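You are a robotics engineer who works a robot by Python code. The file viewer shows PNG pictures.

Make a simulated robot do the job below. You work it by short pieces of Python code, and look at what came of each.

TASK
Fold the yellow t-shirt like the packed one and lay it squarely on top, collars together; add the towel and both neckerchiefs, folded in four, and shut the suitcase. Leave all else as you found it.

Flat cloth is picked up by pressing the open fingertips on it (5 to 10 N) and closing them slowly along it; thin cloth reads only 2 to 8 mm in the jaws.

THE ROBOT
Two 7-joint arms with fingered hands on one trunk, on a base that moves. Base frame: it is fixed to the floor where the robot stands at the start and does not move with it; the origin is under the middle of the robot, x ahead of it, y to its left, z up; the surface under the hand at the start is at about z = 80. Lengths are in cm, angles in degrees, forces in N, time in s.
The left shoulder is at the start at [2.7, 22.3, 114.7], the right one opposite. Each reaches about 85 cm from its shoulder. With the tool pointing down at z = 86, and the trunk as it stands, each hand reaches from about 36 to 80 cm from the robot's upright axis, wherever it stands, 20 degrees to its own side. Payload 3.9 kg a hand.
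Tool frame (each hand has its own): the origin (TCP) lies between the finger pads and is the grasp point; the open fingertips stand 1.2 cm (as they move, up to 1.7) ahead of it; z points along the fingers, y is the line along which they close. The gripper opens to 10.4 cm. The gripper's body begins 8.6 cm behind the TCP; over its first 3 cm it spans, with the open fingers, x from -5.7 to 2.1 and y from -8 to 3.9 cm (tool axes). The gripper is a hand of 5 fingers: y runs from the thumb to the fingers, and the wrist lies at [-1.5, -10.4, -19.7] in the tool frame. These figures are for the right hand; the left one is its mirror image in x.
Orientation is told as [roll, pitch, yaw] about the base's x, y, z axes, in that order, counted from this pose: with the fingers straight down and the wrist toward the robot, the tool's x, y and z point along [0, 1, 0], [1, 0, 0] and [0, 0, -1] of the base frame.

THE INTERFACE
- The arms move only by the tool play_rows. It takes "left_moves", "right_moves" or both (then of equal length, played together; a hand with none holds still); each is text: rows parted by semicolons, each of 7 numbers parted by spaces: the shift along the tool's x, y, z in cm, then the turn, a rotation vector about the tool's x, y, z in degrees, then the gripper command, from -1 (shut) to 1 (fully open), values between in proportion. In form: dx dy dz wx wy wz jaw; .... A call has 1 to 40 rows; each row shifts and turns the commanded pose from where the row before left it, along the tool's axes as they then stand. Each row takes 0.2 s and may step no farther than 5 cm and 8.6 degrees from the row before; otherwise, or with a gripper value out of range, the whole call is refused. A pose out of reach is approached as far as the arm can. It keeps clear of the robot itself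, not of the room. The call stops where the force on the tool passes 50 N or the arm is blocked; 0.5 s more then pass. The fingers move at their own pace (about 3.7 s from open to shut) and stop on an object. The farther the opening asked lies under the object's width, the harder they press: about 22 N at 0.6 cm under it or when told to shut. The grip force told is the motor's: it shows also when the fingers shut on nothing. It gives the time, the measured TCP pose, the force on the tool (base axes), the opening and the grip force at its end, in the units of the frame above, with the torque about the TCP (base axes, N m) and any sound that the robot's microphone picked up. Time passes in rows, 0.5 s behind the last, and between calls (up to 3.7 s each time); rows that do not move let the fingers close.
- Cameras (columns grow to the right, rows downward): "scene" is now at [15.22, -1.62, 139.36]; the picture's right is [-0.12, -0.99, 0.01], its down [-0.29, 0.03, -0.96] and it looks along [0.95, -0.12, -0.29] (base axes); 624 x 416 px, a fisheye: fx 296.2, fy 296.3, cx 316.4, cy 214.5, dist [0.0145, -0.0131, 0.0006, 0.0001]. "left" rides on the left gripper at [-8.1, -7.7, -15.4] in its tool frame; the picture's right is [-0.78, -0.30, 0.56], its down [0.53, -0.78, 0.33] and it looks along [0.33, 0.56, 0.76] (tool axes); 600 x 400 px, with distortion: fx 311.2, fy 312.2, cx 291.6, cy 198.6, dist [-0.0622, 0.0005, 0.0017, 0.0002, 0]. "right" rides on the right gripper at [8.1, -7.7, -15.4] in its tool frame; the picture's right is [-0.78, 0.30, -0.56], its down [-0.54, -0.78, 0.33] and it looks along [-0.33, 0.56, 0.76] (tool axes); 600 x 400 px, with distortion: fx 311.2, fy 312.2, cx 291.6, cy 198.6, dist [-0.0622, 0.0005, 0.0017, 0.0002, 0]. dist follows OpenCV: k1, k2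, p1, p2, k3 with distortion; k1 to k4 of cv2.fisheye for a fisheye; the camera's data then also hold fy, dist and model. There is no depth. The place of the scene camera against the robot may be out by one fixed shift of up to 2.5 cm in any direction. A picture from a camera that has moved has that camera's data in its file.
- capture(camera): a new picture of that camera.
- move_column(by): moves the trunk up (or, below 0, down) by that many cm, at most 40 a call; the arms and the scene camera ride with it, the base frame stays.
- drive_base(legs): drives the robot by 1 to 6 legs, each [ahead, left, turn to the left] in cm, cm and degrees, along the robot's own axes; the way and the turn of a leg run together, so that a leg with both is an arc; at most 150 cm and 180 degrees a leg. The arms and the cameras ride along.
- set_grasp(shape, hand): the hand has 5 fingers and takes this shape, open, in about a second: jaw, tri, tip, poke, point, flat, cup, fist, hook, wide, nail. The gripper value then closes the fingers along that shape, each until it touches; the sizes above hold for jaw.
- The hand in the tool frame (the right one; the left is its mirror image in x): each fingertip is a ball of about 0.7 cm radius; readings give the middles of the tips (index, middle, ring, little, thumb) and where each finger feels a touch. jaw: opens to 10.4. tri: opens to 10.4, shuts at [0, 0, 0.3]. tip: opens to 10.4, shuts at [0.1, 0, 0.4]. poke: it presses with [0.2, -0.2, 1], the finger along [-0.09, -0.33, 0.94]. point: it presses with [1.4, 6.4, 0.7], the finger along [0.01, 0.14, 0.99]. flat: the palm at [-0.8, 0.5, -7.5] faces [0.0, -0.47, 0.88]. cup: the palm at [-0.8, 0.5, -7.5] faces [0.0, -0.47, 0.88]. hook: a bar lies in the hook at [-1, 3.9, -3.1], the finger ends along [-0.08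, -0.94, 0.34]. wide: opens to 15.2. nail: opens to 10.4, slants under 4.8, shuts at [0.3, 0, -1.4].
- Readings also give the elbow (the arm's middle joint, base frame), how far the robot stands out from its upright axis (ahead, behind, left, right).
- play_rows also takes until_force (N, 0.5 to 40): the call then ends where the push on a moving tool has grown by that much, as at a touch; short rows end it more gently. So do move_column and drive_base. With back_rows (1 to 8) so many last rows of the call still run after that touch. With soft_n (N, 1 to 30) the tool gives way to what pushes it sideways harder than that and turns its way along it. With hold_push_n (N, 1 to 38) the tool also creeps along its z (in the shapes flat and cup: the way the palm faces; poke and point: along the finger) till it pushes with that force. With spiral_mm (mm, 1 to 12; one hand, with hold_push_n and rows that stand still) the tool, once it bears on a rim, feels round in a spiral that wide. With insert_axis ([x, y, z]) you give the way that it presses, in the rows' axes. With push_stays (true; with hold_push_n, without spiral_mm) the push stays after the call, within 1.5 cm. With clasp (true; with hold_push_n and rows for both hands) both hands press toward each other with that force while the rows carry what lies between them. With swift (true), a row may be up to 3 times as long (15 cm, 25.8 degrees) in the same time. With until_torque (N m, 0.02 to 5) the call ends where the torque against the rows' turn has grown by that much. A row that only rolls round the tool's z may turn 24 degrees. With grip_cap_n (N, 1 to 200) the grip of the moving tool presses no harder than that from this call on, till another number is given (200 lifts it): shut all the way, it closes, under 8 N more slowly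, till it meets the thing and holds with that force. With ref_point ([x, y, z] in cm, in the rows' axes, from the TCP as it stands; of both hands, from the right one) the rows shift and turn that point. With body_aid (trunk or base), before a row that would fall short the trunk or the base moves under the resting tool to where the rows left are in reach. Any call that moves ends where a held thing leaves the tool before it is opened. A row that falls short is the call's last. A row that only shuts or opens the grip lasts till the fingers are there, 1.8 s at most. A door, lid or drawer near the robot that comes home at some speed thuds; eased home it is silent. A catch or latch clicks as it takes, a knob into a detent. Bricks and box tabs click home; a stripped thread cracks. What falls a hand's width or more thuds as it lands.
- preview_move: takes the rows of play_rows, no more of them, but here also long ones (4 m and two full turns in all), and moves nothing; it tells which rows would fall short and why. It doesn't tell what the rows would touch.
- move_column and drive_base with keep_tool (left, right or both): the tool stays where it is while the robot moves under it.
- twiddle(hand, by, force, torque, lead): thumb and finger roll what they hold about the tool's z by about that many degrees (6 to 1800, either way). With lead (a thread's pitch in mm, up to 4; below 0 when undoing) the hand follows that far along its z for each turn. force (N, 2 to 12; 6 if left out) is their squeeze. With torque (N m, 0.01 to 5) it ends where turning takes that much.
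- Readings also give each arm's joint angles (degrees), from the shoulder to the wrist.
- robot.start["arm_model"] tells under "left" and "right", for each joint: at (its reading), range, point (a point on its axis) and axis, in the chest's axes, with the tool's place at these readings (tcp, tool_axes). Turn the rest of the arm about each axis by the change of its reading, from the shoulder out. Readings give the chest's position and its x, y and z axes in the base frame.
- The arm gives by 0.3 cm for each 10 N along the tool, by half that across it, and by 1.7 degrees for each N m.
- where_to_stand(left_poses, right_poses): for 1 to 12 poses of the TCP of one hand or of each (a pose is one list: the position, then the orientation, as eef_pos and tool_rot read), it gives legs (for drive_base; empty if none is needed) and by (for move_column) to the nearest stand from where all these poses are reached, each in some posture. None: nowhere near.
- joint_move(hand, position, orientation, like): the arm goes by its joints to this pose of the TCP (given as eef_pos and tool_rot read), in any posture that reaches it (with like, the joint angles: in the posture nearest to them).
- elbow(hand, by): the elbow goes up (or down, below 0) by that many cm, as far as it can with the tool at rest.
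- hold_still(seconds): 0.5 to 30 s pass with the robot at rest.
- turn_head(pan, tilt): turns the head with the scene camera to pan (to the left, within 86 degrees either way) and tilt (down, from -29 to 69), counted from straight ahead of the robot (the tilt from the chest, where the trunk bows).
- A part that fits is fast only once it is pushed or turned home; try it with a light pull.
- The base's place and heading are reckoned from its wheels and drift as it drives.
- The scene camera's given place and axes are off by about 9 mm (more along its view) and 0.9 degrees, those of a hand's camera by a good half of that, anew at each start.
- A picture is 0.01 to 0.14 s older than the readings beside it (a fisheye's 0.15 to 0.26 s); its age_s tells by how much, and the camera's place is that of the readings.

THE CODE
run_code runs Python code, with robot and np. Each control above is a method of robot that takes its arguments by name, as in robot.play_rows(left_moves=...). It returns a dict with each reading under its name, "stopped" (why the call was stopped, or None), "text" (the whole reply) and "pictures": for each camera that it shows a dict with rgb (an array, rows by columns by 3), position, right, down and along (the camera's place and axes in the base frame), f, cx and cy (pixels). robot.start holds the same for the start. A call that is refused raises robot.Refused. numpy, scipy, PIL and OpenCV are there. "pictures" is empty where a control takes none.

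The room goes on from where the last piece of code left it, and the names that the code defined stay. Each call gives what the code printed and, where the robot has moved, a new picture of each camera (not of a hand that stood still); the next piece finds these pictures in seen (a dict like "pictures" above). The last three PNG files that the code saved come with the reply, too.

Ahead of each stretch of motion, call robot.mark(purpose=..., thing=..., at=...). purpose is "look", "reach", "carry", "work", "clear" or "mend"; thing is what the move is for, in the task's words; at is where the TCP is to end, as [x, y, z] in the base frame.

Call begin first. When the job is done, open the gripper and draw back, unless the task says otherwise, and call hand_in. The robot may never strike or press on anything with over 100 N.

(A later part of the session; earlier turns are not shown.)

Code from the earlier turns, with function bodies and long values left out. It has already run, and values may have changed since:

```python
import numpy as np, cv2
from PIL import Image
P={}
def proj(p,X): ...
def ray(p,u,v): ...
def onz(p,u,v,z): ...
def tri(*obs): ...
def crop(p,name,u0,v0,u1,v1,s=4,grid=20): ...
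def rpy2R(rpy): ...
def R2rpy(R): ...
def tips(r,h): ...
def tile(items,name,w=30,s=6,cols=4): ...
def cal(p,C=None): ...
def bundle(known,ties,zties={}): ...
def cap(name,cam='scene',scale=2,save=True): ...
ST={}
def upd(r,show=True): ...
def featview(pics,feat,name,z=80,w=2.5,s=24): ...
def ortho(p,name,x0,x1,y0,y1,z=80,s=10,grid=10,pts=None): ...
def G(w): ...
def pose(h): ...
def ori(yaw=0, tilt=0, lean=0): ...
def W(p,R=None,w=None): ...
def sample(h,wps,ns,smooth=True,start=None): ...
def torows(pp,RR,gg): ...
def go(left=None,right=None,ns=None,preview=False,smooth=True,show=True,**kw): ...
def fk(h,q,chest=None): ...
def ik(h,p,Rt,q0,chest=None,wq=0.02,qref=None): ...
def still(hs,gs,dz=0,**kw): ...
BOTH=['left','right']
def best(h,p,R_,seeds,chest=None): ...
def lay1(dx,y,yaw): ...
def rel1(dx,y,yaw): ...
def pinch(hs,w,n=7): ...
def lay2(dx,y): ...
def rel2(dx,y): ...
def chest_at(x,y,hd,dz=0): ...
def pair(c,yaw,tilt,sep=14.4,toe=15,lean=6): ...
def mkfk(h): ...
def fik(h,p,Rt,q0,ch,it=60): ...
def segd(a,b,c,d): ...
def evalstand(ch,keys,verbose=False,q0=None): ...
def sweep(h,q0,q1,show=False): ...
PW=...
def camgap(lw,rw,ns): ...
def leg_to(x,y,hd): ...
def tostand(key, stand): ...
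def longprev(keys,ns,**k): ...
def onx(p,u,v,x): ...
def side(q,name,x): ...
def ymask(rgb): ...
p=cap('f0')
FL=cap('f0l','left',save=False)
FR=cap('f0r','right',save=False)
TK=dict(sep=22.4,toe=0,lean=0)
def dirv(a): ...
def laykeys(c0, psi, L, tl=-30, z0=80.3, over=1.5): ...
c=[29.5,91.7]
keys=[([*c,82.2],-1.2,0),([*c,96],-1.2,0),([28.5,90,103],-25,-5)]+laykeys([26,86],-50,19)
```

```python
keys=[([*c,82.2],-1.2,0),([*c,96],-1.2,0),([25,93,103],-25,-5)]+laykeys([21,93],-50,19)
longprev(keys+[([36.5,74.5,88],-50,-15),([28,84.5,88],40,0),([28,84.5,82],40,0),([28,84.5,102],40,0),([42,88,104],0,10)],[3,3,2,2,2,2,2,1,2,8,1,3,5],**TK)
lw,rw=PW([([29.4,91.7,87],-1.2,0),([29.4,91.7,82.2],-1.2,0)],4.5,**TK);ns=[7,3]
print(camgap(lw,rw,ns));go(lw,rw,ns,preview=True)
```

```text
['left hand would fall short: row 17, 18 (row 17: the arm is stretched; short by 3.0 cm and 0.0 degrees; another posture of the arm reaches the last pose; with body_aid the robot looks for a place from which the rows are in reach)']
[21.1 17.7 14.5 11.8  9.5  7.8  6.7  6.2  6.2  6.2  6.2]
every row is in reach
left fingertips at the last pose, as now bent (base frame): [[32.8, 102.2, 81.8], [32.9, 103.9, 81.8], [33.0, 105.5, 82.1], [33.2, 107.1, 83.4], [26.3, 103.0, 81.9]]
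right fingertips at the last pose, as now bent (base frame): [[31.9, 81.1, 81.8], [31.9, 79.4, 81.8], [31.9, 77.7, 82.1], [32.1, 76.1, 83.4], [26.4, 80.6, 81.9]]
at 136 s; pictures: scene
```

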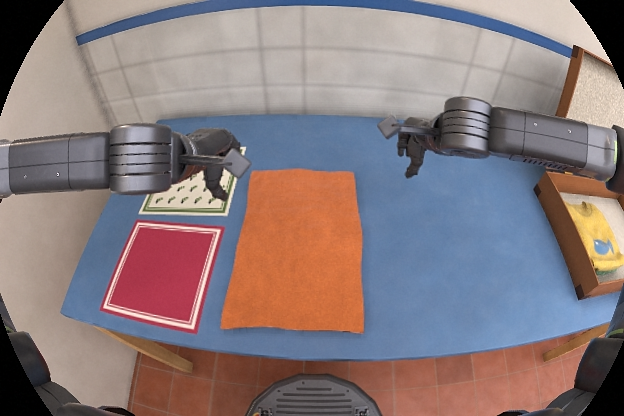

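```python
keys=[([*c,82.2],-1.2,0),([*c,96],-1.2,0),([24,82,103],25,-5)]+laykeys([19,73],50,19,-26)
longprev(keys+[([35,92,88],50,-15),([26,81.5,88],-40,0),([26,81.5,82],-40,0),([26,81.5,102],-40,0),([42,88,104],0,10)],[3,3,2,2,2,2,2,1,2,8,1,3,5],**TK)
robot.mark(purpose="reach", thing="towel", at=[29.2,80.5,81.4])
go(lw,rw,ns)
robot.mark(purpose="work", thing="towel", at=[29.2,80.5,81.4])
pinch(BOTH,4.5,7)
p=cap('f1')
```

```text
['every row is in reach']
t 138.9 stopped: None | base [-17.96, 88.99, -1.0] trunk [-26.2, 12.9]
  left [29.63, 102.91, 82.16] [-0.1, 0.0, -1.3] F [-0.4, 0.2, 0.4] w 4.49 g 0.2 elb [11.9, 130.2, 116.6] q [100.6, 39.0, -123.4, 116.3, 39.1, -60.4, 98.8]
  right [29.16, 80.55, 82.21] [0.0, -0.1, -1.2] F [0.1, 0.0, 0.0] w 4.42 g 0.1 elb [14.1, 52.9, 116.4] q [99.3, 27.0, -120.9, 112.7, 42.1, -65.7, 105.0]
  > left joints allow a turn about the tool's z of: [50.0, -110.0]
  > right joints allow a turn about the tool's z of: [100.0, -50.0]
t 140.7 stopped: None | base [-17.97, 89.0, -1.0] trunk [-26.2, 12.9]
  left [29.68, 102.91, 81.41] [-0.1, -0.3, -1.2] F [0.0, 0.8, 8.2] w 4.55 g 0.1 elb [12.1, 130.1, 116.0] q [99.1, 38.8, -123.3, 115.4, 37.5, -60.1, 99.4]
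  right [29.18, 80.53, 81.41] [0.1, -0.4, -1.1] F [-0.7, 0.1, 8.1] w 4.49 g 0.1 elb [14.2, 53.0, 115.7] q [97.9, 26.9, -121.1, 111.8, 40.6, -65.4, 105.4]
  > left_mean force: [-0.16, 0.49, 3.9]
  > right_mean force: [-0.29, -0.06, 4.42]
  > left joints allow a turn about the tool's z of: [50.0, -110.0]
  > right joints allow a turn about the tool's z of: [100.0, -50.0]
t 145.2 stopped: None | base [-17.97, 88.99, -1.0] trunk [-26.2, 12.9]
  left [29.78, 102.89, 81.53] [-0.2, -0.4, -1.2] F [1.0, 1.0, 7.8] w 0.77 g 21.9 elb [12.0, 130.2, 116.0] q [99.1, 38.9, -123.1, 115.5, 37.5, -60.2, 99.3]
  right [29.34, 80.52, 81.3] [0.0, -0.6, -1.2] F [1.0, -0.7, 7.1] w 1.32 g 22.1 elb [14.2, 53.0, 115.6] q [97.6, 26.8, -120.9, 111.6, 40.2, -65.6, 105.3]
  > left_mean force: [0.56, 0.37, 7.11]
  > right_mean force: [1.13, -0.05, 6.72]
  > left joints allow a turn about the tool's z of: [50.0, -110.0]
  > right joints allow a turn about the tool's z of: [100.0, -50.0]
at 145 s; pictures: scene, right, left, f1.png
```

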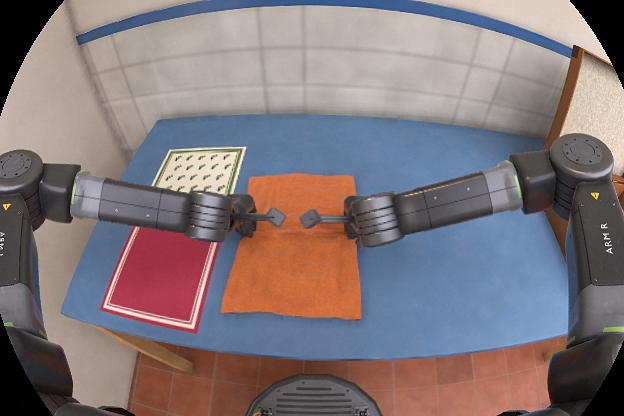

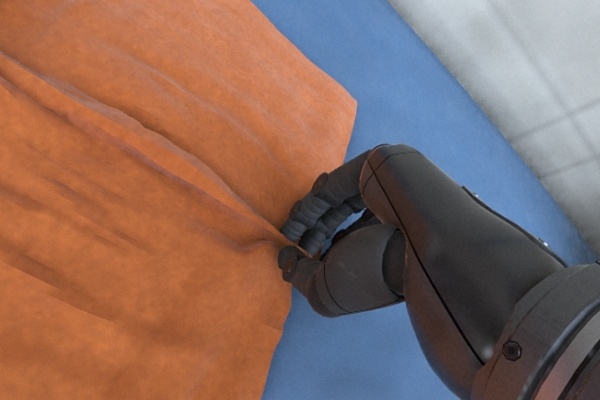

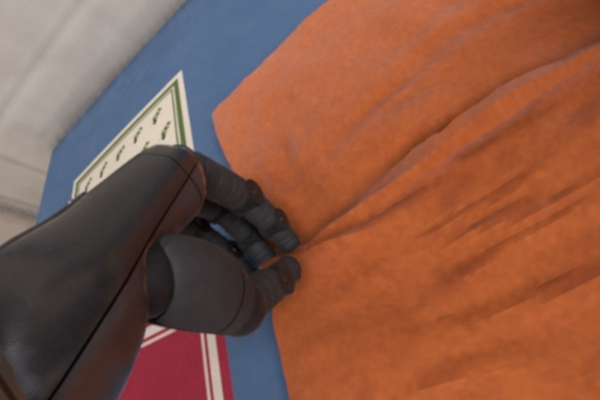

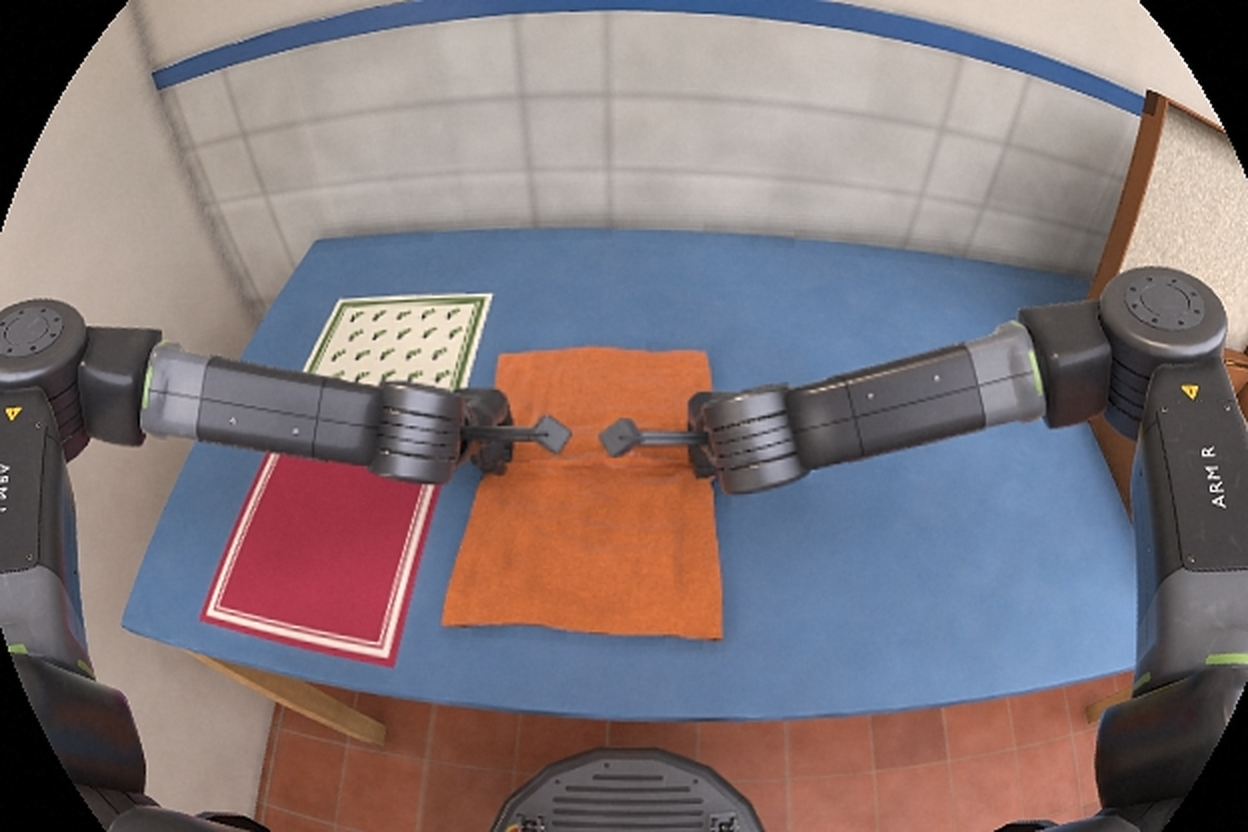

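```python
keys=[([29.5,91.7,85],-1.2,0),([29.5,91.7,97],-1.2,0),([27.5,87.5,102.5],13,-4),([23,79.5,103],32,-10),([18.7,72.6,102],50,-15)]
lw,rw=PW(keys,**TK);ns=[3,6,4,4,5]
print(camgap(lw,rw,ns).min());r=go(lw,rw,ns,preview=True)
if 'fall short' not in r['text']:
    robot.mark(purpose="work", thing="towel", at=[27.3,65.4,102])
    go(lw,rw,ns);p=cap('f2')
```

```text
6.1
every row is in reach
left fingertips at the last pose, as now bent (base frame): [[11.4, 80.2, 100.9], [9.8, 81.1, 101.0], [8.5, 82.0, 101.4], [7.6, 83.4, 102.5], [10.1, 79.2, 101.7]]
right fingertips at the last pose, as now bent (base frame): [[27.7, 66.8, 100.9], [28.9, 65.6, 101.0], [30.1, 64.3, 101.3], [31.6, 63.8, 102.4], [27.1, 65.4, 101.7]]
t 150.9 stopped: None | base [-17.97, 88.99, -1.0] trunk [-26.2, 12.9]
  left [10.08, 79.58, 101.56] [0.6, 15.0, 49.9] F [0.2, -0.3, -0.3] w 0.35 g 22.1 elb [13.1, 105.4, 130.6] q [123.7, -6.3, -95.3, 106.0, 109.6, -95.1, 158.4]
  right [27.32, 65.38, 101.57] [0.5, 15.2, 50.0] F [-0.8, 0.6, -0.4] w 0.97 g 22.0 elb [2.8, 40.6, 121.9] q [116.3, 55.4, -103.9, 103.2, 105.7, -70.4, -4.6]
  > left joints allow a turn about the tool's z of: [320.0, -40.0]
  > right joints allow a turn about the tool's z of: [190.0, -120.0]
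at 151 s; pictures: scene, right, left, f2.png
```

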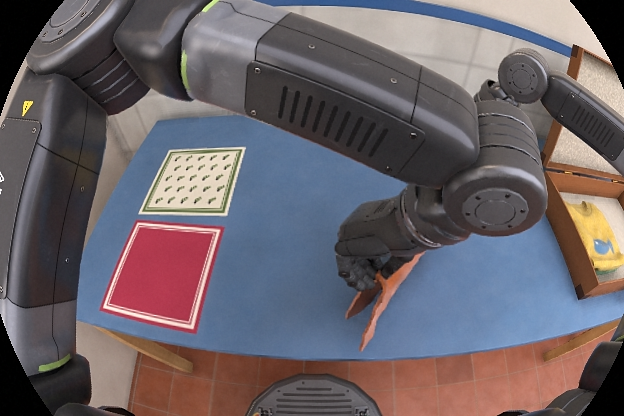

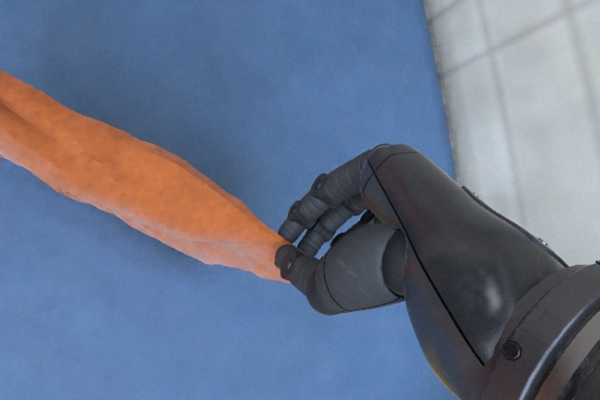

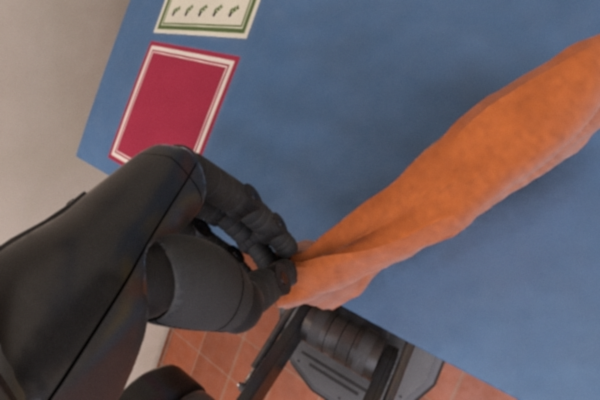

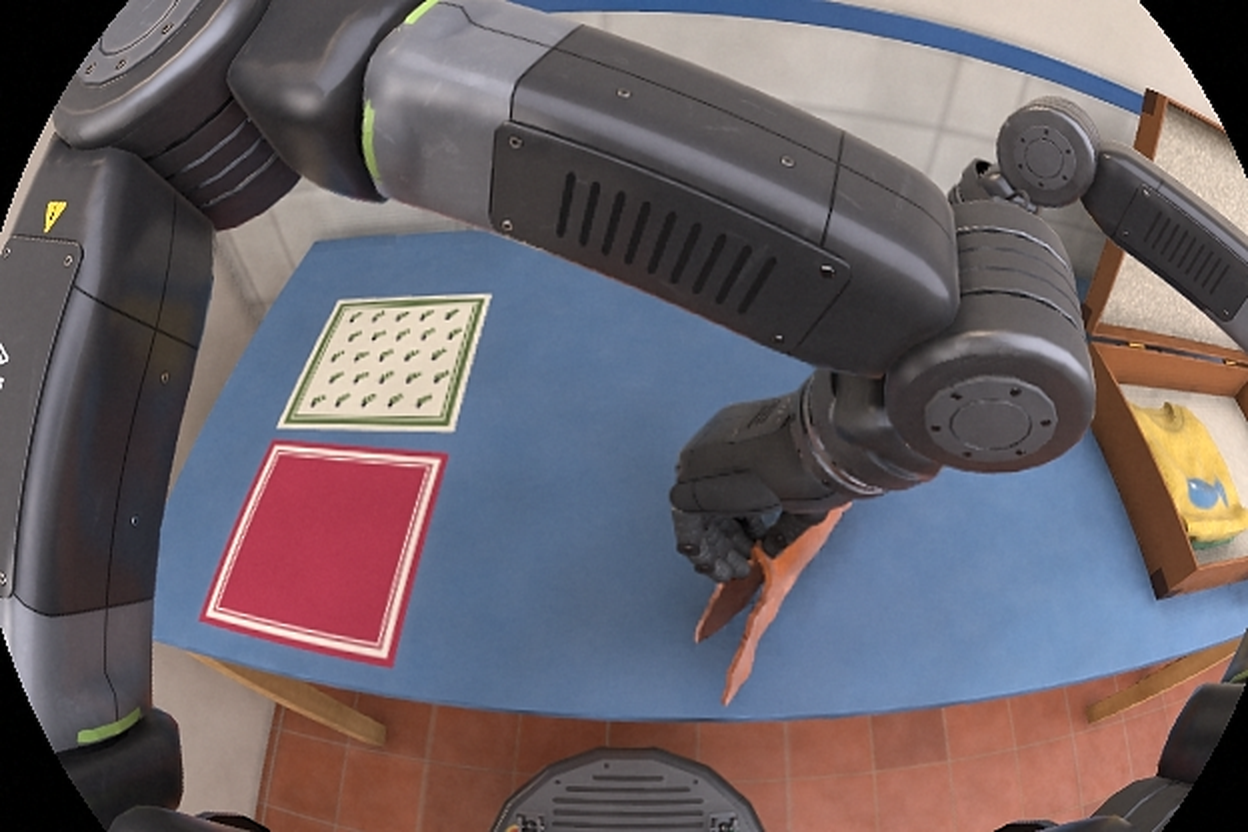

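```python
def along(c0,psi,prof,z0=80.3):
    d=dirv(psi);return [(list(np.array([c0[0],c0[1],z0])+d*s+[0,0,h]),psi,t) for s,h,t in prof]
keys=along([18.7,72.6],50,[(3,19.3,-18),(9,15.8,-22),(15.5,9.5,-26),(20,4.6,-27),(23,2.2,-27)])
lw,rw=PW(keys,**TK);ns=[3,4,5,4,4]
r=go(lw,rw,ns,preview=True)
if 'fall short' not in r['text']:
    robot.mark(purpose="work", thing="towel", at=[42,83,82.5])
    go(lw,rw,ns);p=cap('f3');ortho(cal(p),'o1',0,55,55,115,z=80.6,s=15,grid=5)
```

```text
every row is in reach
left fingertips at the last pose, as now bent (base frame): [[25.8, 97.9, 81.7], [24.5, 98.8, 81.7], [23.0, 99.6, 82.3], [22.3, 101.0, 83.4], [24.6, 97.3, 82.6]]
right fingertips at the last pose, as now bent (base frame): [[42.2, 84.2, 81.5], [43.4, 83.0, 81.6], [44.6, 81.8, 82.1], [46.2, 81.4, 83.1], [41.6, 83.0, 82.6]]
t 158.9 stopped: None | base [-17.96, 88.99, -1.0] trunk [-26.2, 12.9]
  left [24.88, 97.6, 82.49] [0.1, 27.0, 50.3] F [0.5, -0.6, 0.6] w 0.33 g 21.6 elb [14.9, 125.1, 116.2] q [98.2, 28.9, -113.7, 105.3, 80.1, -74.6, 129.7]
  right [42.0, 83.03, 82.51] [-0.1, 27.1, 50.2] F [-1.4, 1.1, 0.0] w 0.95 g 22.3 elb [17.1, 66.9, 111.7] q [89.6, 2.1, -107.1, 37.7, 104.3, -66.8, -17.2]
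  > left joints allow a turn about the tool's z of: [80.0, -100.0]
  > right joints allow a turn about the tool's z of: [90.0, -10.0]
at 159 s; pictures: scene, right, left, f3.png, o1.png
```

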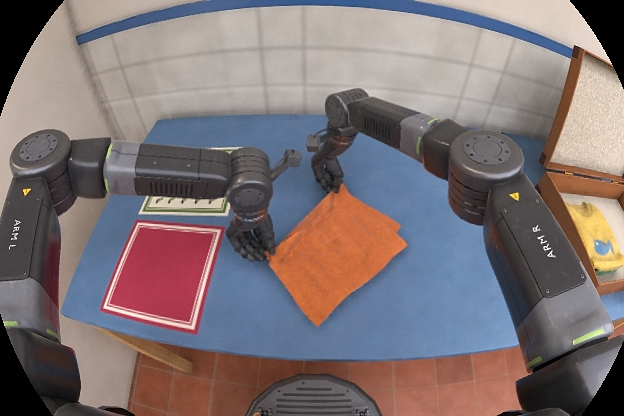

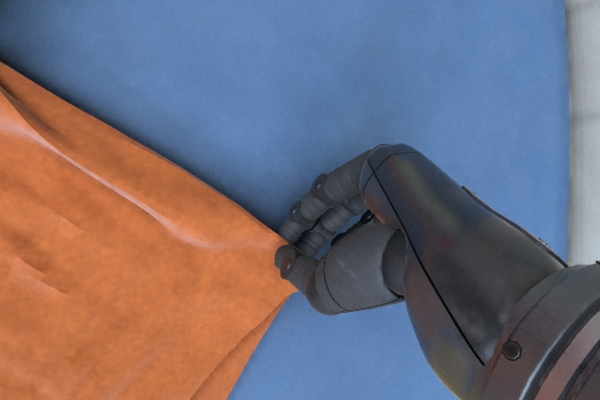

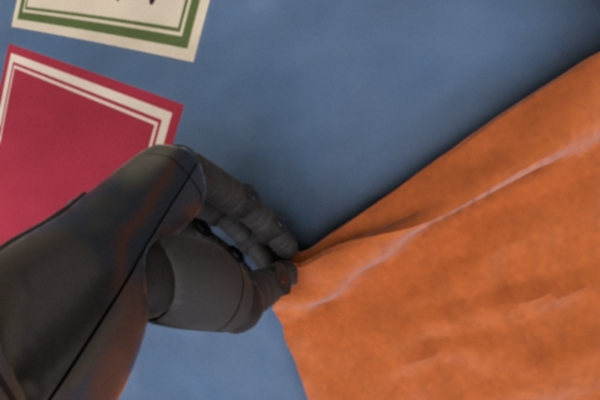

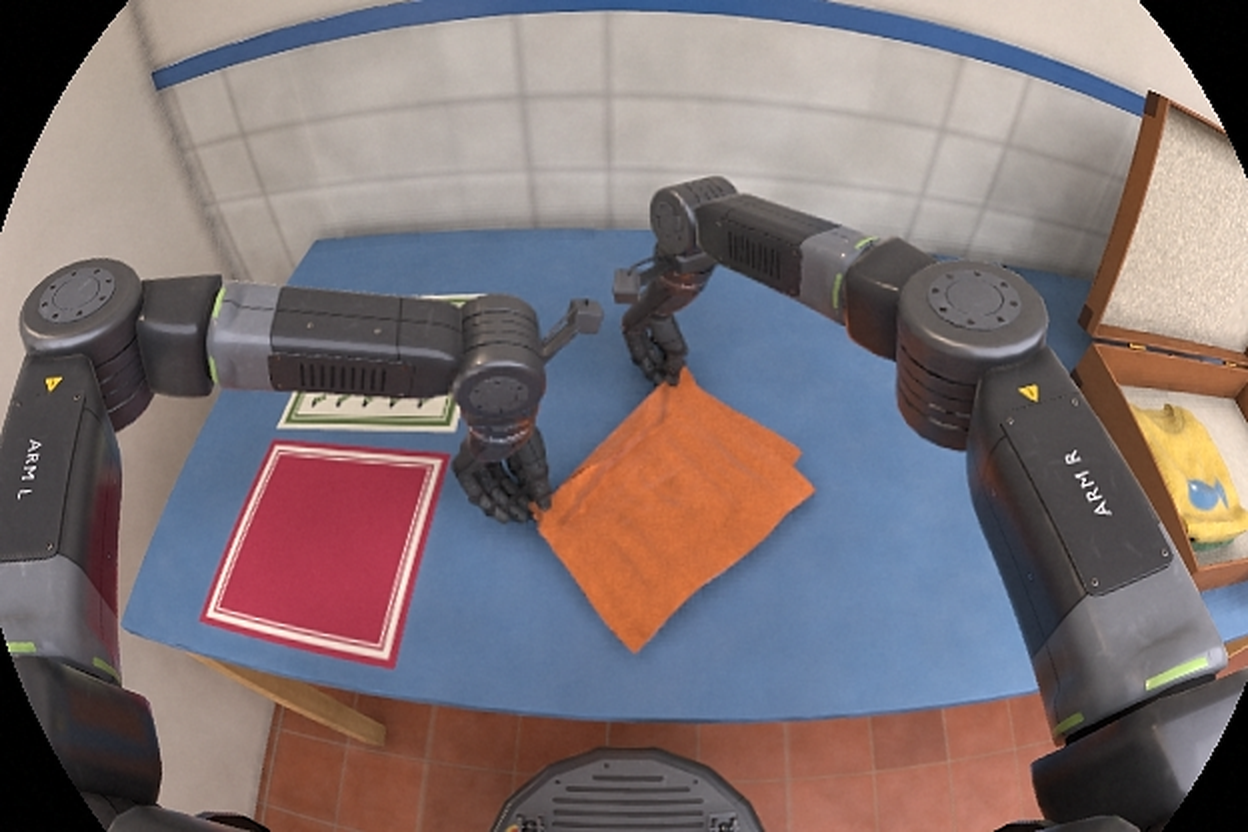

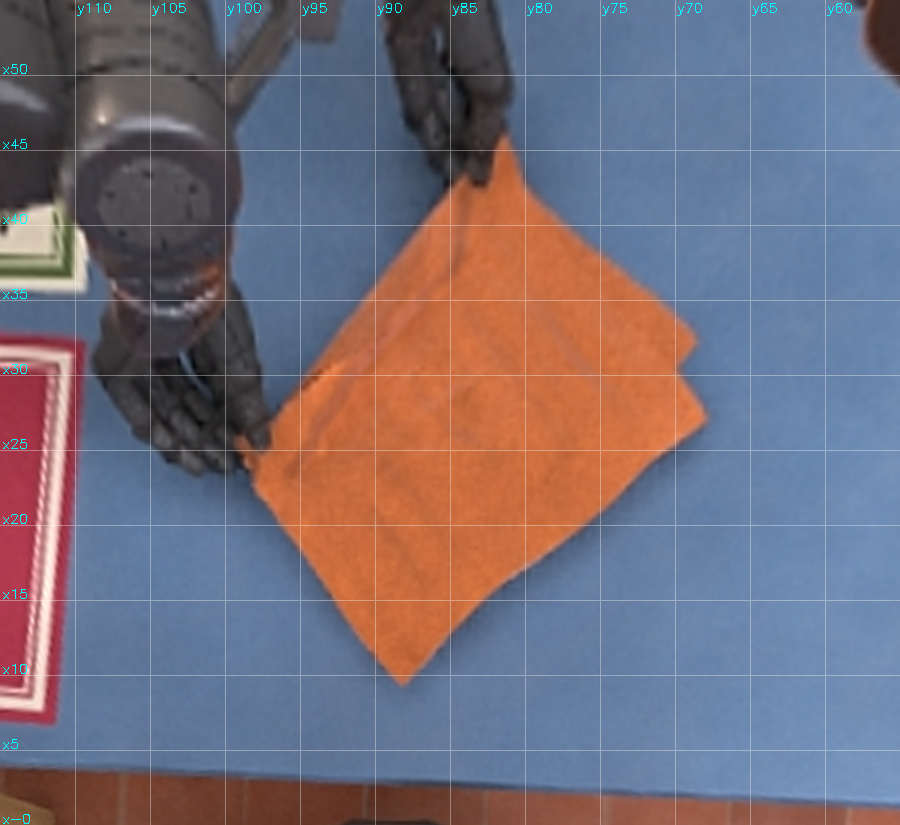

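```python
GL=cap('f3l','left',save=False);GR=cap('f3r','right',save=False)
def rortho(q,c0,psi,a0,a1,b0,b1,z=80.6,s=18,grid=5):
    # picture up = along psi, left = to the left of psi
    d=dirv(psi);n=dirv(psi+90);A_,B_=np.meshgrid(a1-np.arange(int((a1-a0)*s))/s,b1-np.arange(int((b1-b0)*s))/s,indexing='ij')
    X=np.array([c0[0],c0[1],z])+A_[...,None]*d+B_[...,None]*n
    uv=proj(cal(q),X).astype(np.float32);im=cv2.remap(q['rgb'],uv[...,0],uv[...,1],cv2.INTER_CUBIC)
    if grid:
        for a in range(int(np.ceil(a0/grid)*grid),int(a1)+1,grid):
            r=int((a1-a)*s)
            if r<im.shape[0]: im[r,::4]=255;cv2.putText(im,str(a),(2,r-2),0,0.4,(0,255,255),1)
        for b in range(int(np.ceil(b0/grid)*grid),int(b1)+1,grid):
            c_=int((b1-b)*s)
            if c_<im.shape[1]: im[::4,c_]=255;cv2.putText(im,str(b),(c_+2,12),0,0.4,(0,255,255),1)
    return im
def save(im,n): Image.fromarray(im).save(n+'.png')
cc=[33.45,90.3]
save(rortho(p,cc,50,-26,8,-20,20,s=24),'t1')
save(np.hstack([rortho(q,cc,50,-20,8,-20,20,z=81.5,s=16) for q in (GL,GR)]),'t2')
ortho(cal(P['f1']),'o1',5,55,72,112,z=80.4,s=16,grid=5)
for uv in ((348,320),(363,351)):
    for z in (81.5,83): print(uv,z,(onz(cal(P['f2']),*uv,z)[:2]-[18.7,72.6])@np.array([dirv(50)[:2],dirv(140)[:2]]).T)
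```

```text
(348, 320) 81.5 [ 1.81 12.84]
(348, 320) 83 [ 1.64 13.32]
(363, 351) 81.5 [-3.94 15.98]
(363, 351) 83 [-3.95 16.37]
at 159 s; pictures: t1.png, t2.png, o1.png
```

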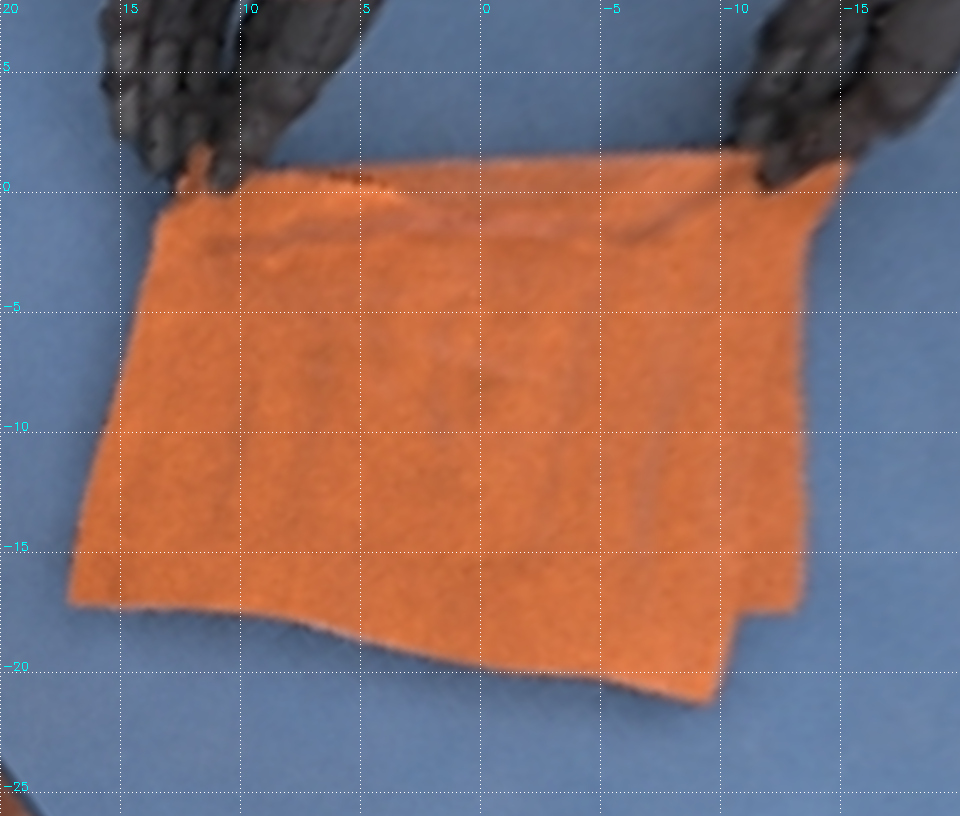

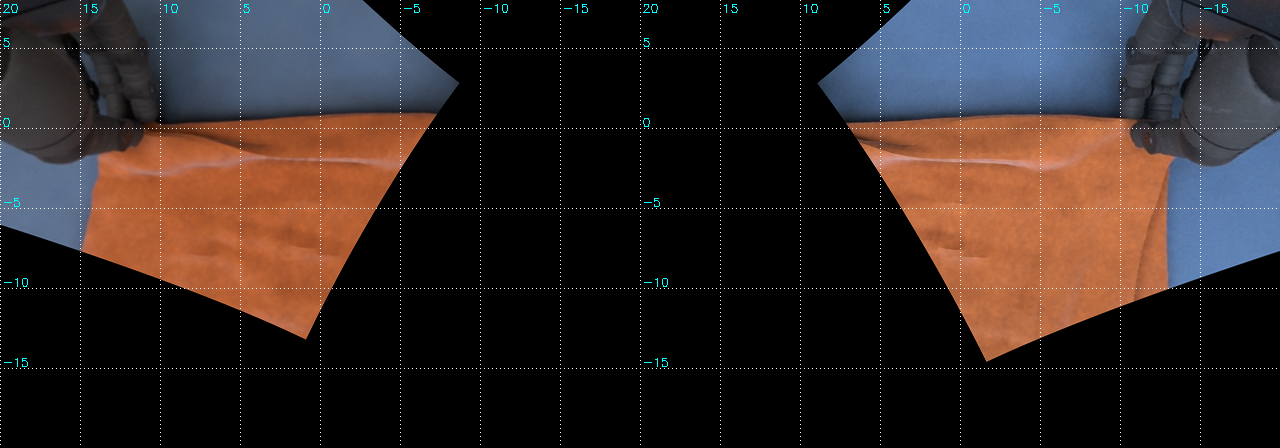

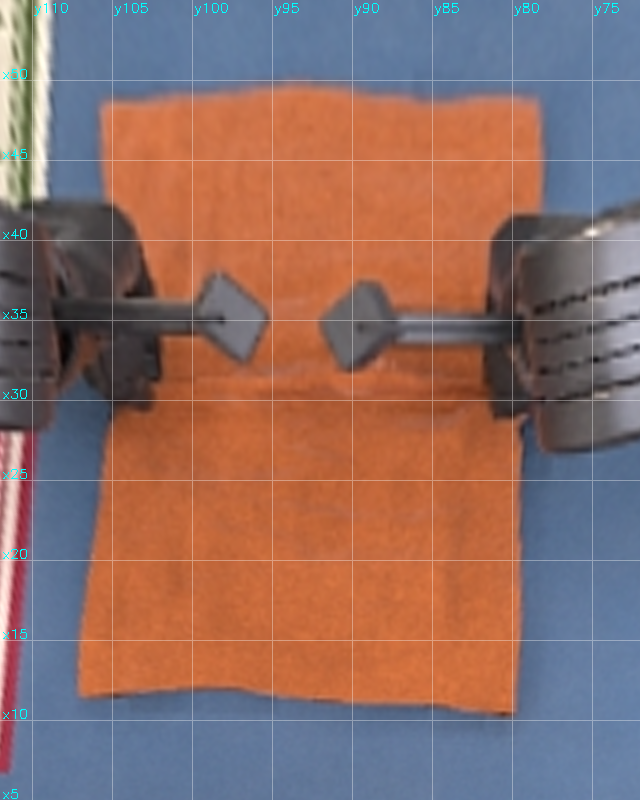

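```python
keys=along([18.7,72.6],50,[(23,2.2,-26),(26,2.1,-18),(26,5.5,-12),(17,11,-3)])
lw,rw=PW(keys,[2.4,2.6,3.2,4.5],**TK);ns=[4,4,3,5]
r=go(lw,rw,ns,preview=True)
if 'fall short' not in r['text']:
    robot.mark(purpose="clear", thing="towel", at=[38.2,78.4,91.3])
    go(lw,rw,ns);p=cap('f4');GL=cap('f4l','left',save=False);GR=cap('f4r','right',save=False)
    save(rortho(p,cc,50,-26,8,-20,20,s=24),'t1')
    save(np.hstack([rortho(q,cc,50,-26,8,-20,20,z=80.6,s=16) for q in (GL,GR)]),'t2')
```

```text
every row is in reach
left fingertips at the last pose, as now bent (base frame): [[22.1, 93.3, 90.9], [20.8, 94.2, 90.9], [19.2, 94.8, 91.3], [18.2, 95.9, 92.5], [20.7, 92.6, 91.2]]
right fingertips at the last pose, as now bent (base frame): [[38.6, 79.9, 90.9], [39.8, 78.6, 90.8], [40.9, 77.2, 91.2], [42.2, 76.5, 92.4], [37.8, 78.4, 91.3]]
t 162.6 stopped: None | base [-17.97, 88.99, -1.0] trunk [-26.2, 12.9]
  left [21.06, 92.79, 91.31] [-0.1, 3.0, 50.2] F [-0.1, 0.2, 0.2] w 4.38 g 0.1 elb [16.7, 114.6, 123.0] q [110.0, 9.8, -110.8, 113.8, 82.1, -97.5, 152.8]
  right [38.28, 78.3, 91.29] [0.0, 3.1, 49.9] F [0.2, 0.0, 0.0] w 4.49 g 0.1 elb [12.0, 49.2, 117.3] q [100.5, 34.7, -105.6, 85.8, 97.5, -44.9, -1.7]
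  > left joints allow a turn about the tool's z of: [110.0, -30.0]
  > right joints allow a turn about the tool's z of: [170.0, -80.0]
at 163 s; pictures: scene, right, left, f4.png, t1.png, t2.png
```

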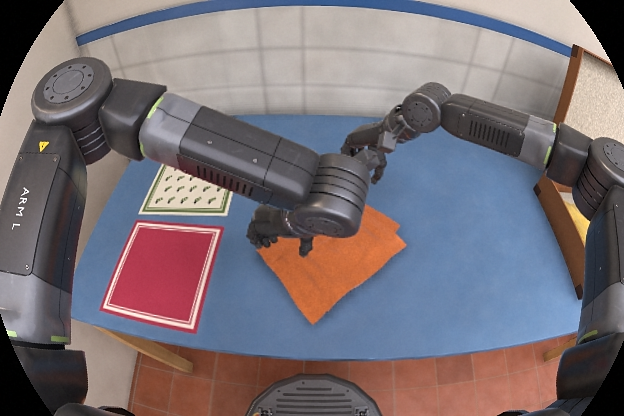

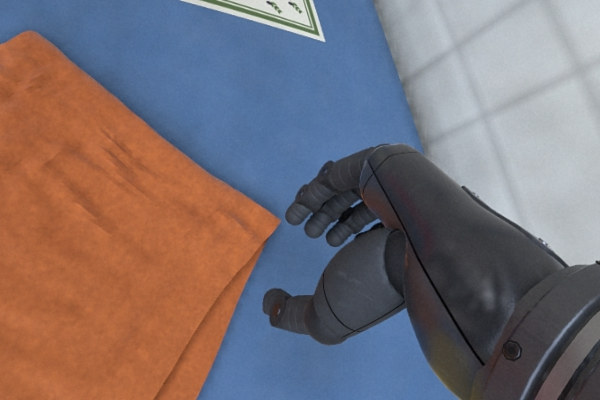

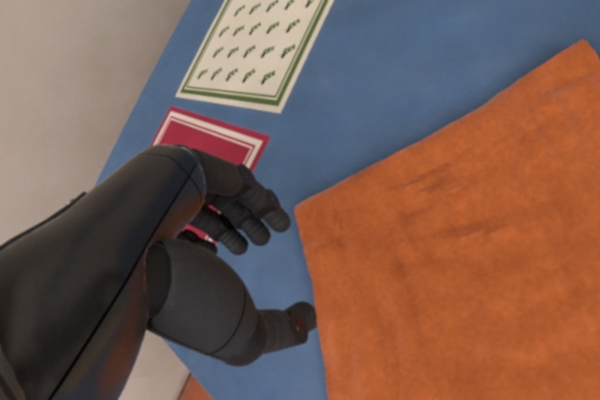

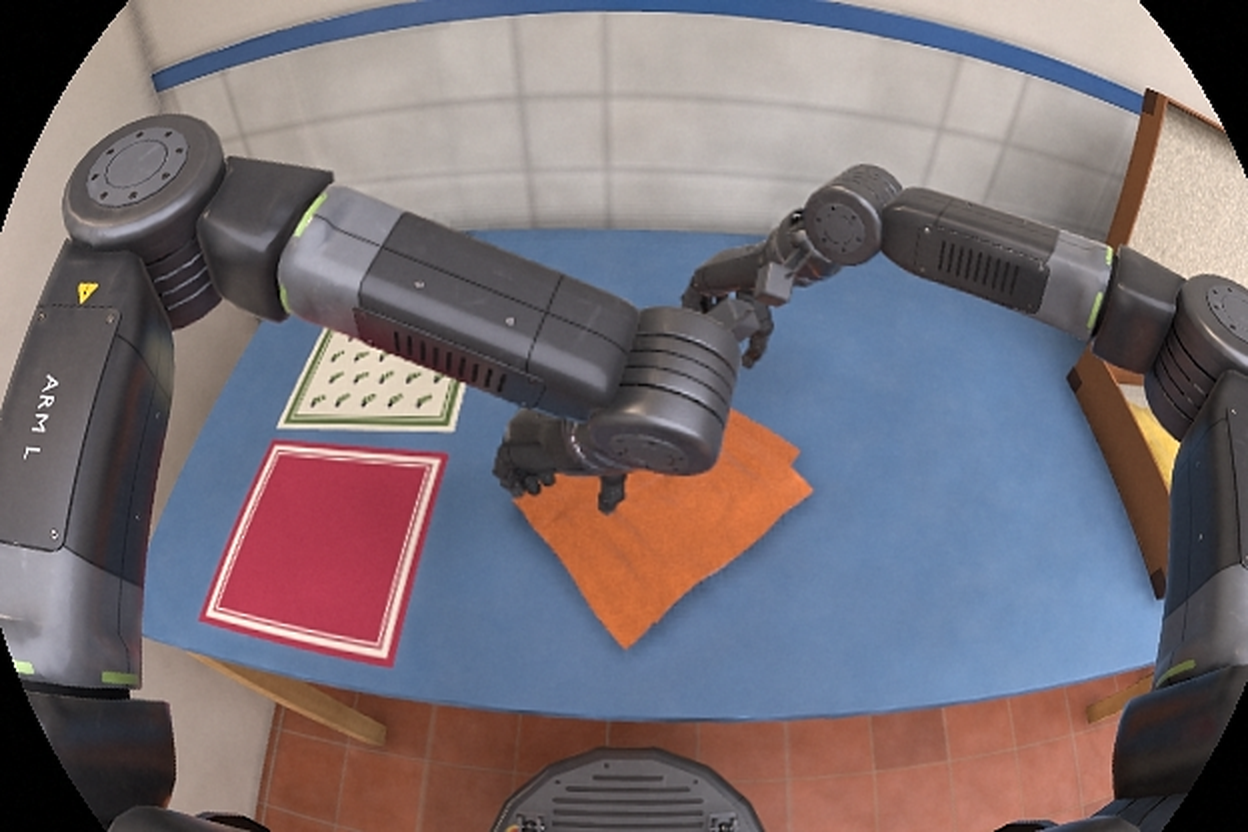

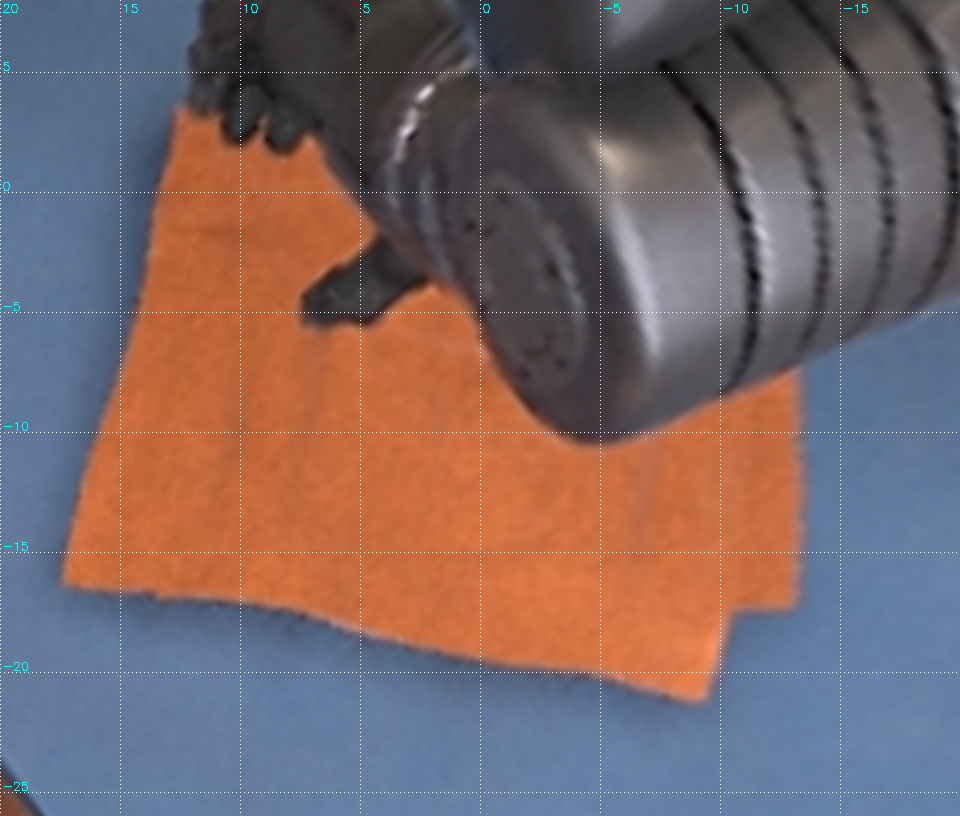

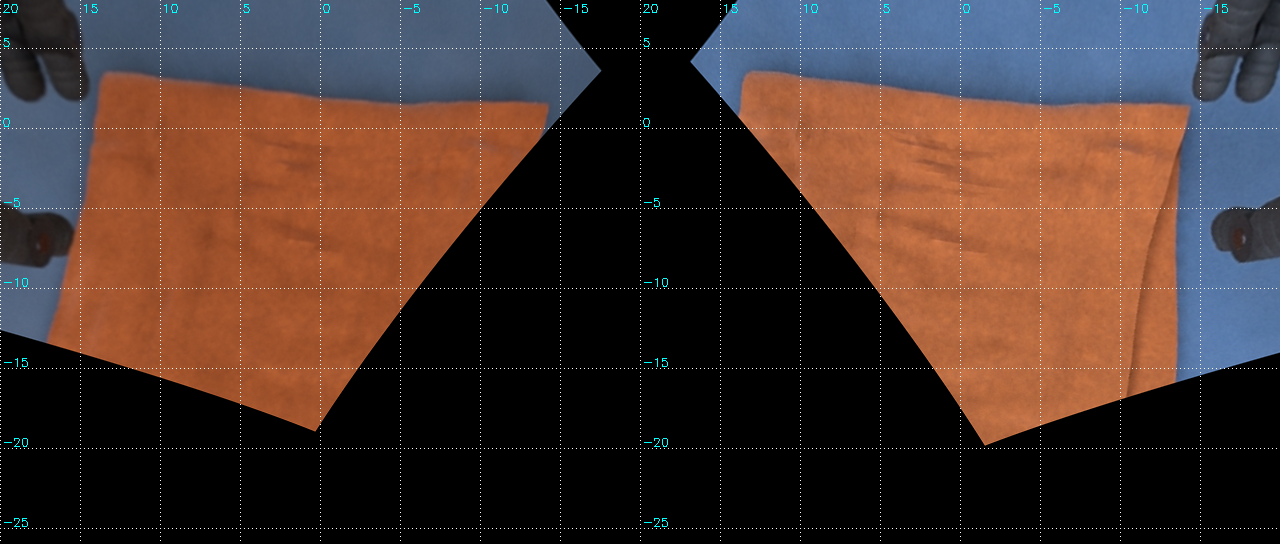

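```python
def F(a,b,h,c0=cc,psi=50,z0=80.3): return np.array([c0[0],c0[1],z0])+a*dirv(psi)+b*dirv(psi+90)+[0,0,h]
lw=[W(F(-13,15,6),ori(38),2.5),W(F(-13.9,15.6,1.9))]
rw=[W(F(-17,-8,6),ori(42),2.4),W(F(-18.75,-7.6,1.9))]
ns=[5,3]
print(camgap(lw,rw,ns).min());r=go(lw,rw,ns,preview=True)
if 'fall short' not in r['text']:
    robot.mark(purpose="mend", thing="towel", at=F(-18.75,-7.6,1.1).round(1).tolist())
    go(lw,rw,ns);GL=cap('f5l','left',save=False);GR=cap('f5r','right',save=False)
    ims=[]
    for q,h,b0 in ((GL,'left',6),(GR,'right',-18)):
        im=rortho(q,cc,50,-26,-4,b0,b0+20 if h=='right' else b0+16,z=80.4,s=30)
        b1=b0+20 if h=='right' else b0+16
        for t in tips(ST,h):
            a=(t[:2]-cc)@dirv(50)[:2];b=(t[:2]-cc)@dirv(140)[:2];cv2.circle(im,(int((b1-b)*30),int((-4-a)*30)),6,(255,255,0),1)
        ims.append(im)
    save(np.hstack(ims),'t1')
```

```text
6.3
every row is in reach
left fingertips at the last pose, as now bent (base frame): [[15.2, 91.0, 81.8], [14.2, 92.4, 81.8], [13.2, 93.8, 82.2], [12.4, 95.0, 83.4], [10.2, 87.9, 81.9]]
right fingertips at the last pose, as now bent (base frame): [[28.9, 73.6, 81.7], [30.1, 72.3, 81.7], [31.3, 71.1, 82.1], [32.4, 70.1, 83.3], [25.0, 69.1, 81.9]]
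t 165.4 stopped: None | base [-17.97, 88.99, -1.0] trunk [-26.2, 12.9]
  left [12.58, 89.68, 82.21] [0.1, -0.1, 37.9] F [-0.5, 0.1, 0.3] w 2.24 g 0.0 elb [17.9, 108.3, 114.0] q [94.3, -1.3, -115.9, 120.9, 66.5, -103.3, 164.4]
  right [27.22, 71.13, 82.12] [0.1, 0.1, 41.9] F [0.2, 0.3, 0.8] w 2.38 g 0.0 elb [4.2, 40.6, 114.0] q [94.9, 55.2, -115.7, 113.0, 62.1, -32.7, 29.2]
  > left joints allow a turn about the tool's z of: [320.0, -10.0]
  > right joints allow a turn about the tool's z of: [150.0, 0.0]
at 165 s; pictures: scene, right, left, t1.png
```

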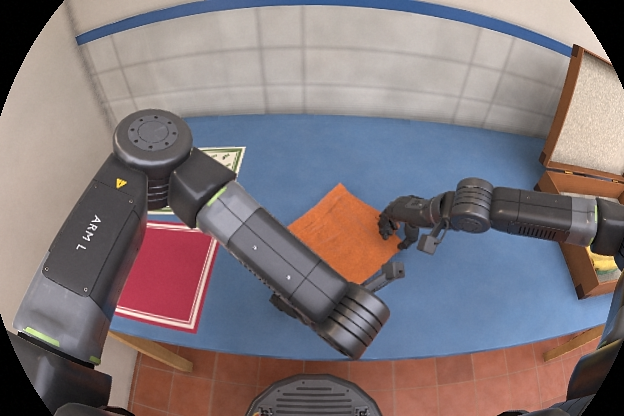

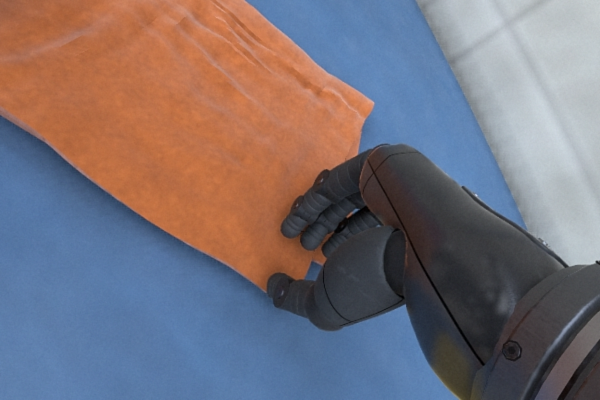

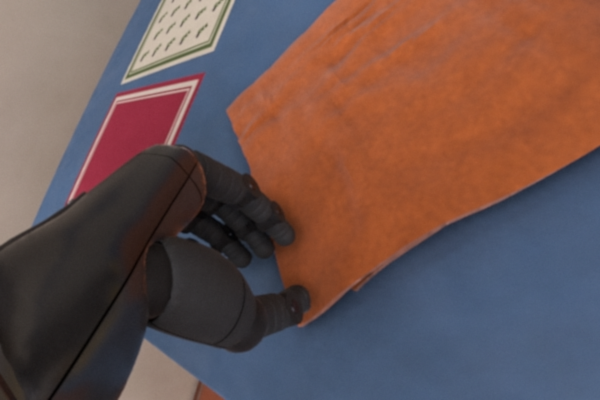

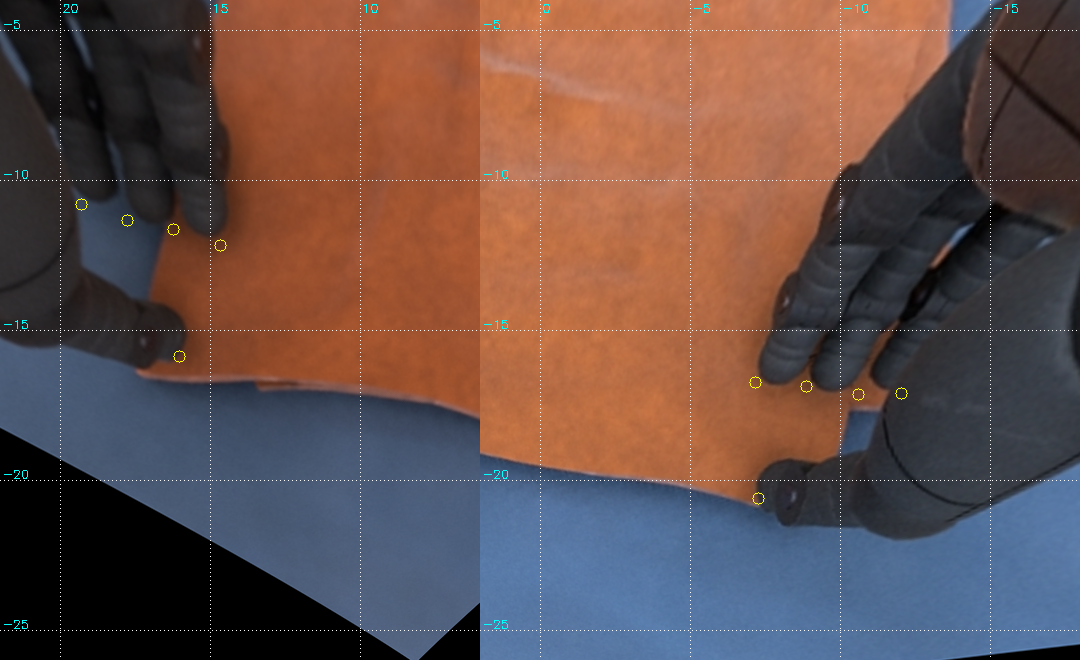

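```python
go([W(F(-13.6,15.3,1.4),None,3.0)],[W(F(-18.55,-7.6,1.4),None,2.5)],[2])
still(BOTH,[None]*4,hold_push_n=7)
still(BOTH,list(np.linspace(G(2.5),-1,6)[1:])+[-1],hold_push_n=7)
lw=[W(F(-12.3,14.8,4),ori(40,-2)),W(F(-8.5,13.8,9),ori(43,-8))]
rw=[W(F(-17,-7.9,4),ori(43,-2)),W(F(-12.5,-9.2,9),ori(46,-8))]
r=go(lw,rw,[4,4],preview=True)
if 'fall short' not in r['text']:
    robot.mark(purpose="mend", thing="towel", at=F(-12.5,-9.2,9).round(1).tolist())
    go(lw,rw,[4,4]);p=cap('f6')
```

```text
t 166.3 stopped: None | base [-17.97, 88.99, -1.0] trunk [-26.2, 12.9]
  left [12.98, 89.73, 81.71] [0.1, -0.1, 37.9] F [-0.4, 0.1, 1.0] w 2.6 g 0.0 elb [17.9, 108.5, 113.8] q [93.9, -1.0, -116.6, 120.1, 65.6, -102.6, 163.7]
  right [27.3, 71.3, 81.81] [0.1, 0.0, 42.0] F [-0.1, -0.5, 1.5] w 2.46 g 0.1 elb [4.4, 40.7, 113.8] q [94.3, 54.8, -115.5, 112.6, 61.3, -32.5, 29.7]
  > left joints allow a turn about the tool's z of: [330.0, -10.0]
  > right joints allow a turn about the tool's z of: [150.0, 0.0]
t 167.7 stopped: None | base [-17.96, 88.99, -1.0] trunk [-26.2, 12.9]
  left [12.95, 89.73, 81.48] [-0.1, -0.3, 37.9] F [-0.1, -0.3, 5.0] w 3.19 g 0.0 elb [17.9, 108.4, 113.5] q [93.6, -1.1, -116.9, 119.9, 65.1, -102.6, 163.9]
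  right [27.28, 71.3, 81.62] [0.1, -0.3, 42.0] F [-0.8, -0.2, 5.8] w 2.51 g 0.1 elb [4.4, 40.7, 113.7] q [93.8, 54.8, -115.4, 112.4, 60.8, -32.1, 29.8]
  > left_mean force: [-0.09, -0.13, 4.3]
  > right_mean force: [-0.43, -0.49, 4.55]
  > left joints allow a turn about the tool's z of: [330.0, -10.0]
  > right joints allow a turn about the tool's z of: [150.0, 0.0]
t 170.5 stopped: None | base [-17.96, 88.99, -1.0] trunk [-26.2, 12.9]
  left [13.04, 89.77, 81.46] [-0.1, -0.4, 38.0] F [0.3, 1.0, 8.4] w 0.55 g 22.5 elb [17.9, 108.4, 113.5] q [93.5, -1.2, -117.0, 119.7, 65.0, -102.7, 163.8]
  right [27.45, 71.33, 81.55] [0.0, -0.5, 41.9] F [1.5, 0.2, 7.4] w 0.75 g 21.8 elb [4.4, 40.7, 113.6] q [93.6, 54.8, -115.3, 112.1, 60.6, -31.8, 29.8]
  > left_mean force: [0.57, 1.43, 8.04]
  > right_mean force: [0.81, 0.88, 7.18]
  > left joints allow a turn about the tool's z of: [330.0, -10.0]
  > right joints allow a turn about the tool's z of: [150.0, 0.0]
every row is in reach
left fingertips at the last pose, as now bent (base frame): [[18.5, 93.0, 88.4], [17.1, 93.9, 88.6], [15.8, 95.0, 88.8], [15.1, 96.3, 90.1], [17.0, 92.2, 89.0]]
right fingertips at the last pose, as now bent (base frame): [[32.6, 75.9, 88.3], [33.8, 74.7, 88.4], [34.8, 73.3, 88.8], [36.1, 72.5, 89.9], [32.0, 74.6, 88.9]]
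t 172.6 stopped: None | base [-17.96, 89.0, -1.0] trunk [-26.2, 12.9]
  left [17.46, 92.69, 89.07] [0.0, 8.5, 42.7] F [-0.7, 0.5, 0.4] w 0.51 g 22.2 elb [17.2, 117.2, 118.7] q [101.8, 14.6, -106.2, 121.4, 75.2, -98.6, 150.4]
  right [32.38, 74.83, 88.91] [0.0, 8.3, 46.1] F [0.2, 0.1, -0.1] w 0.37 g 22.3 elb [9.5, 46.0, 118.3] q [103.4, 41.6, -111.8, 99.1, 89.5, -45.6, 11.2]
  > left joints allow a turn about the tool's z of: [110.0, -30.0]
  > right joints allow a turn about the tool's z of: [180.0, -150.0]
at 173 s; pictures: scene, right, left, f6.png
```

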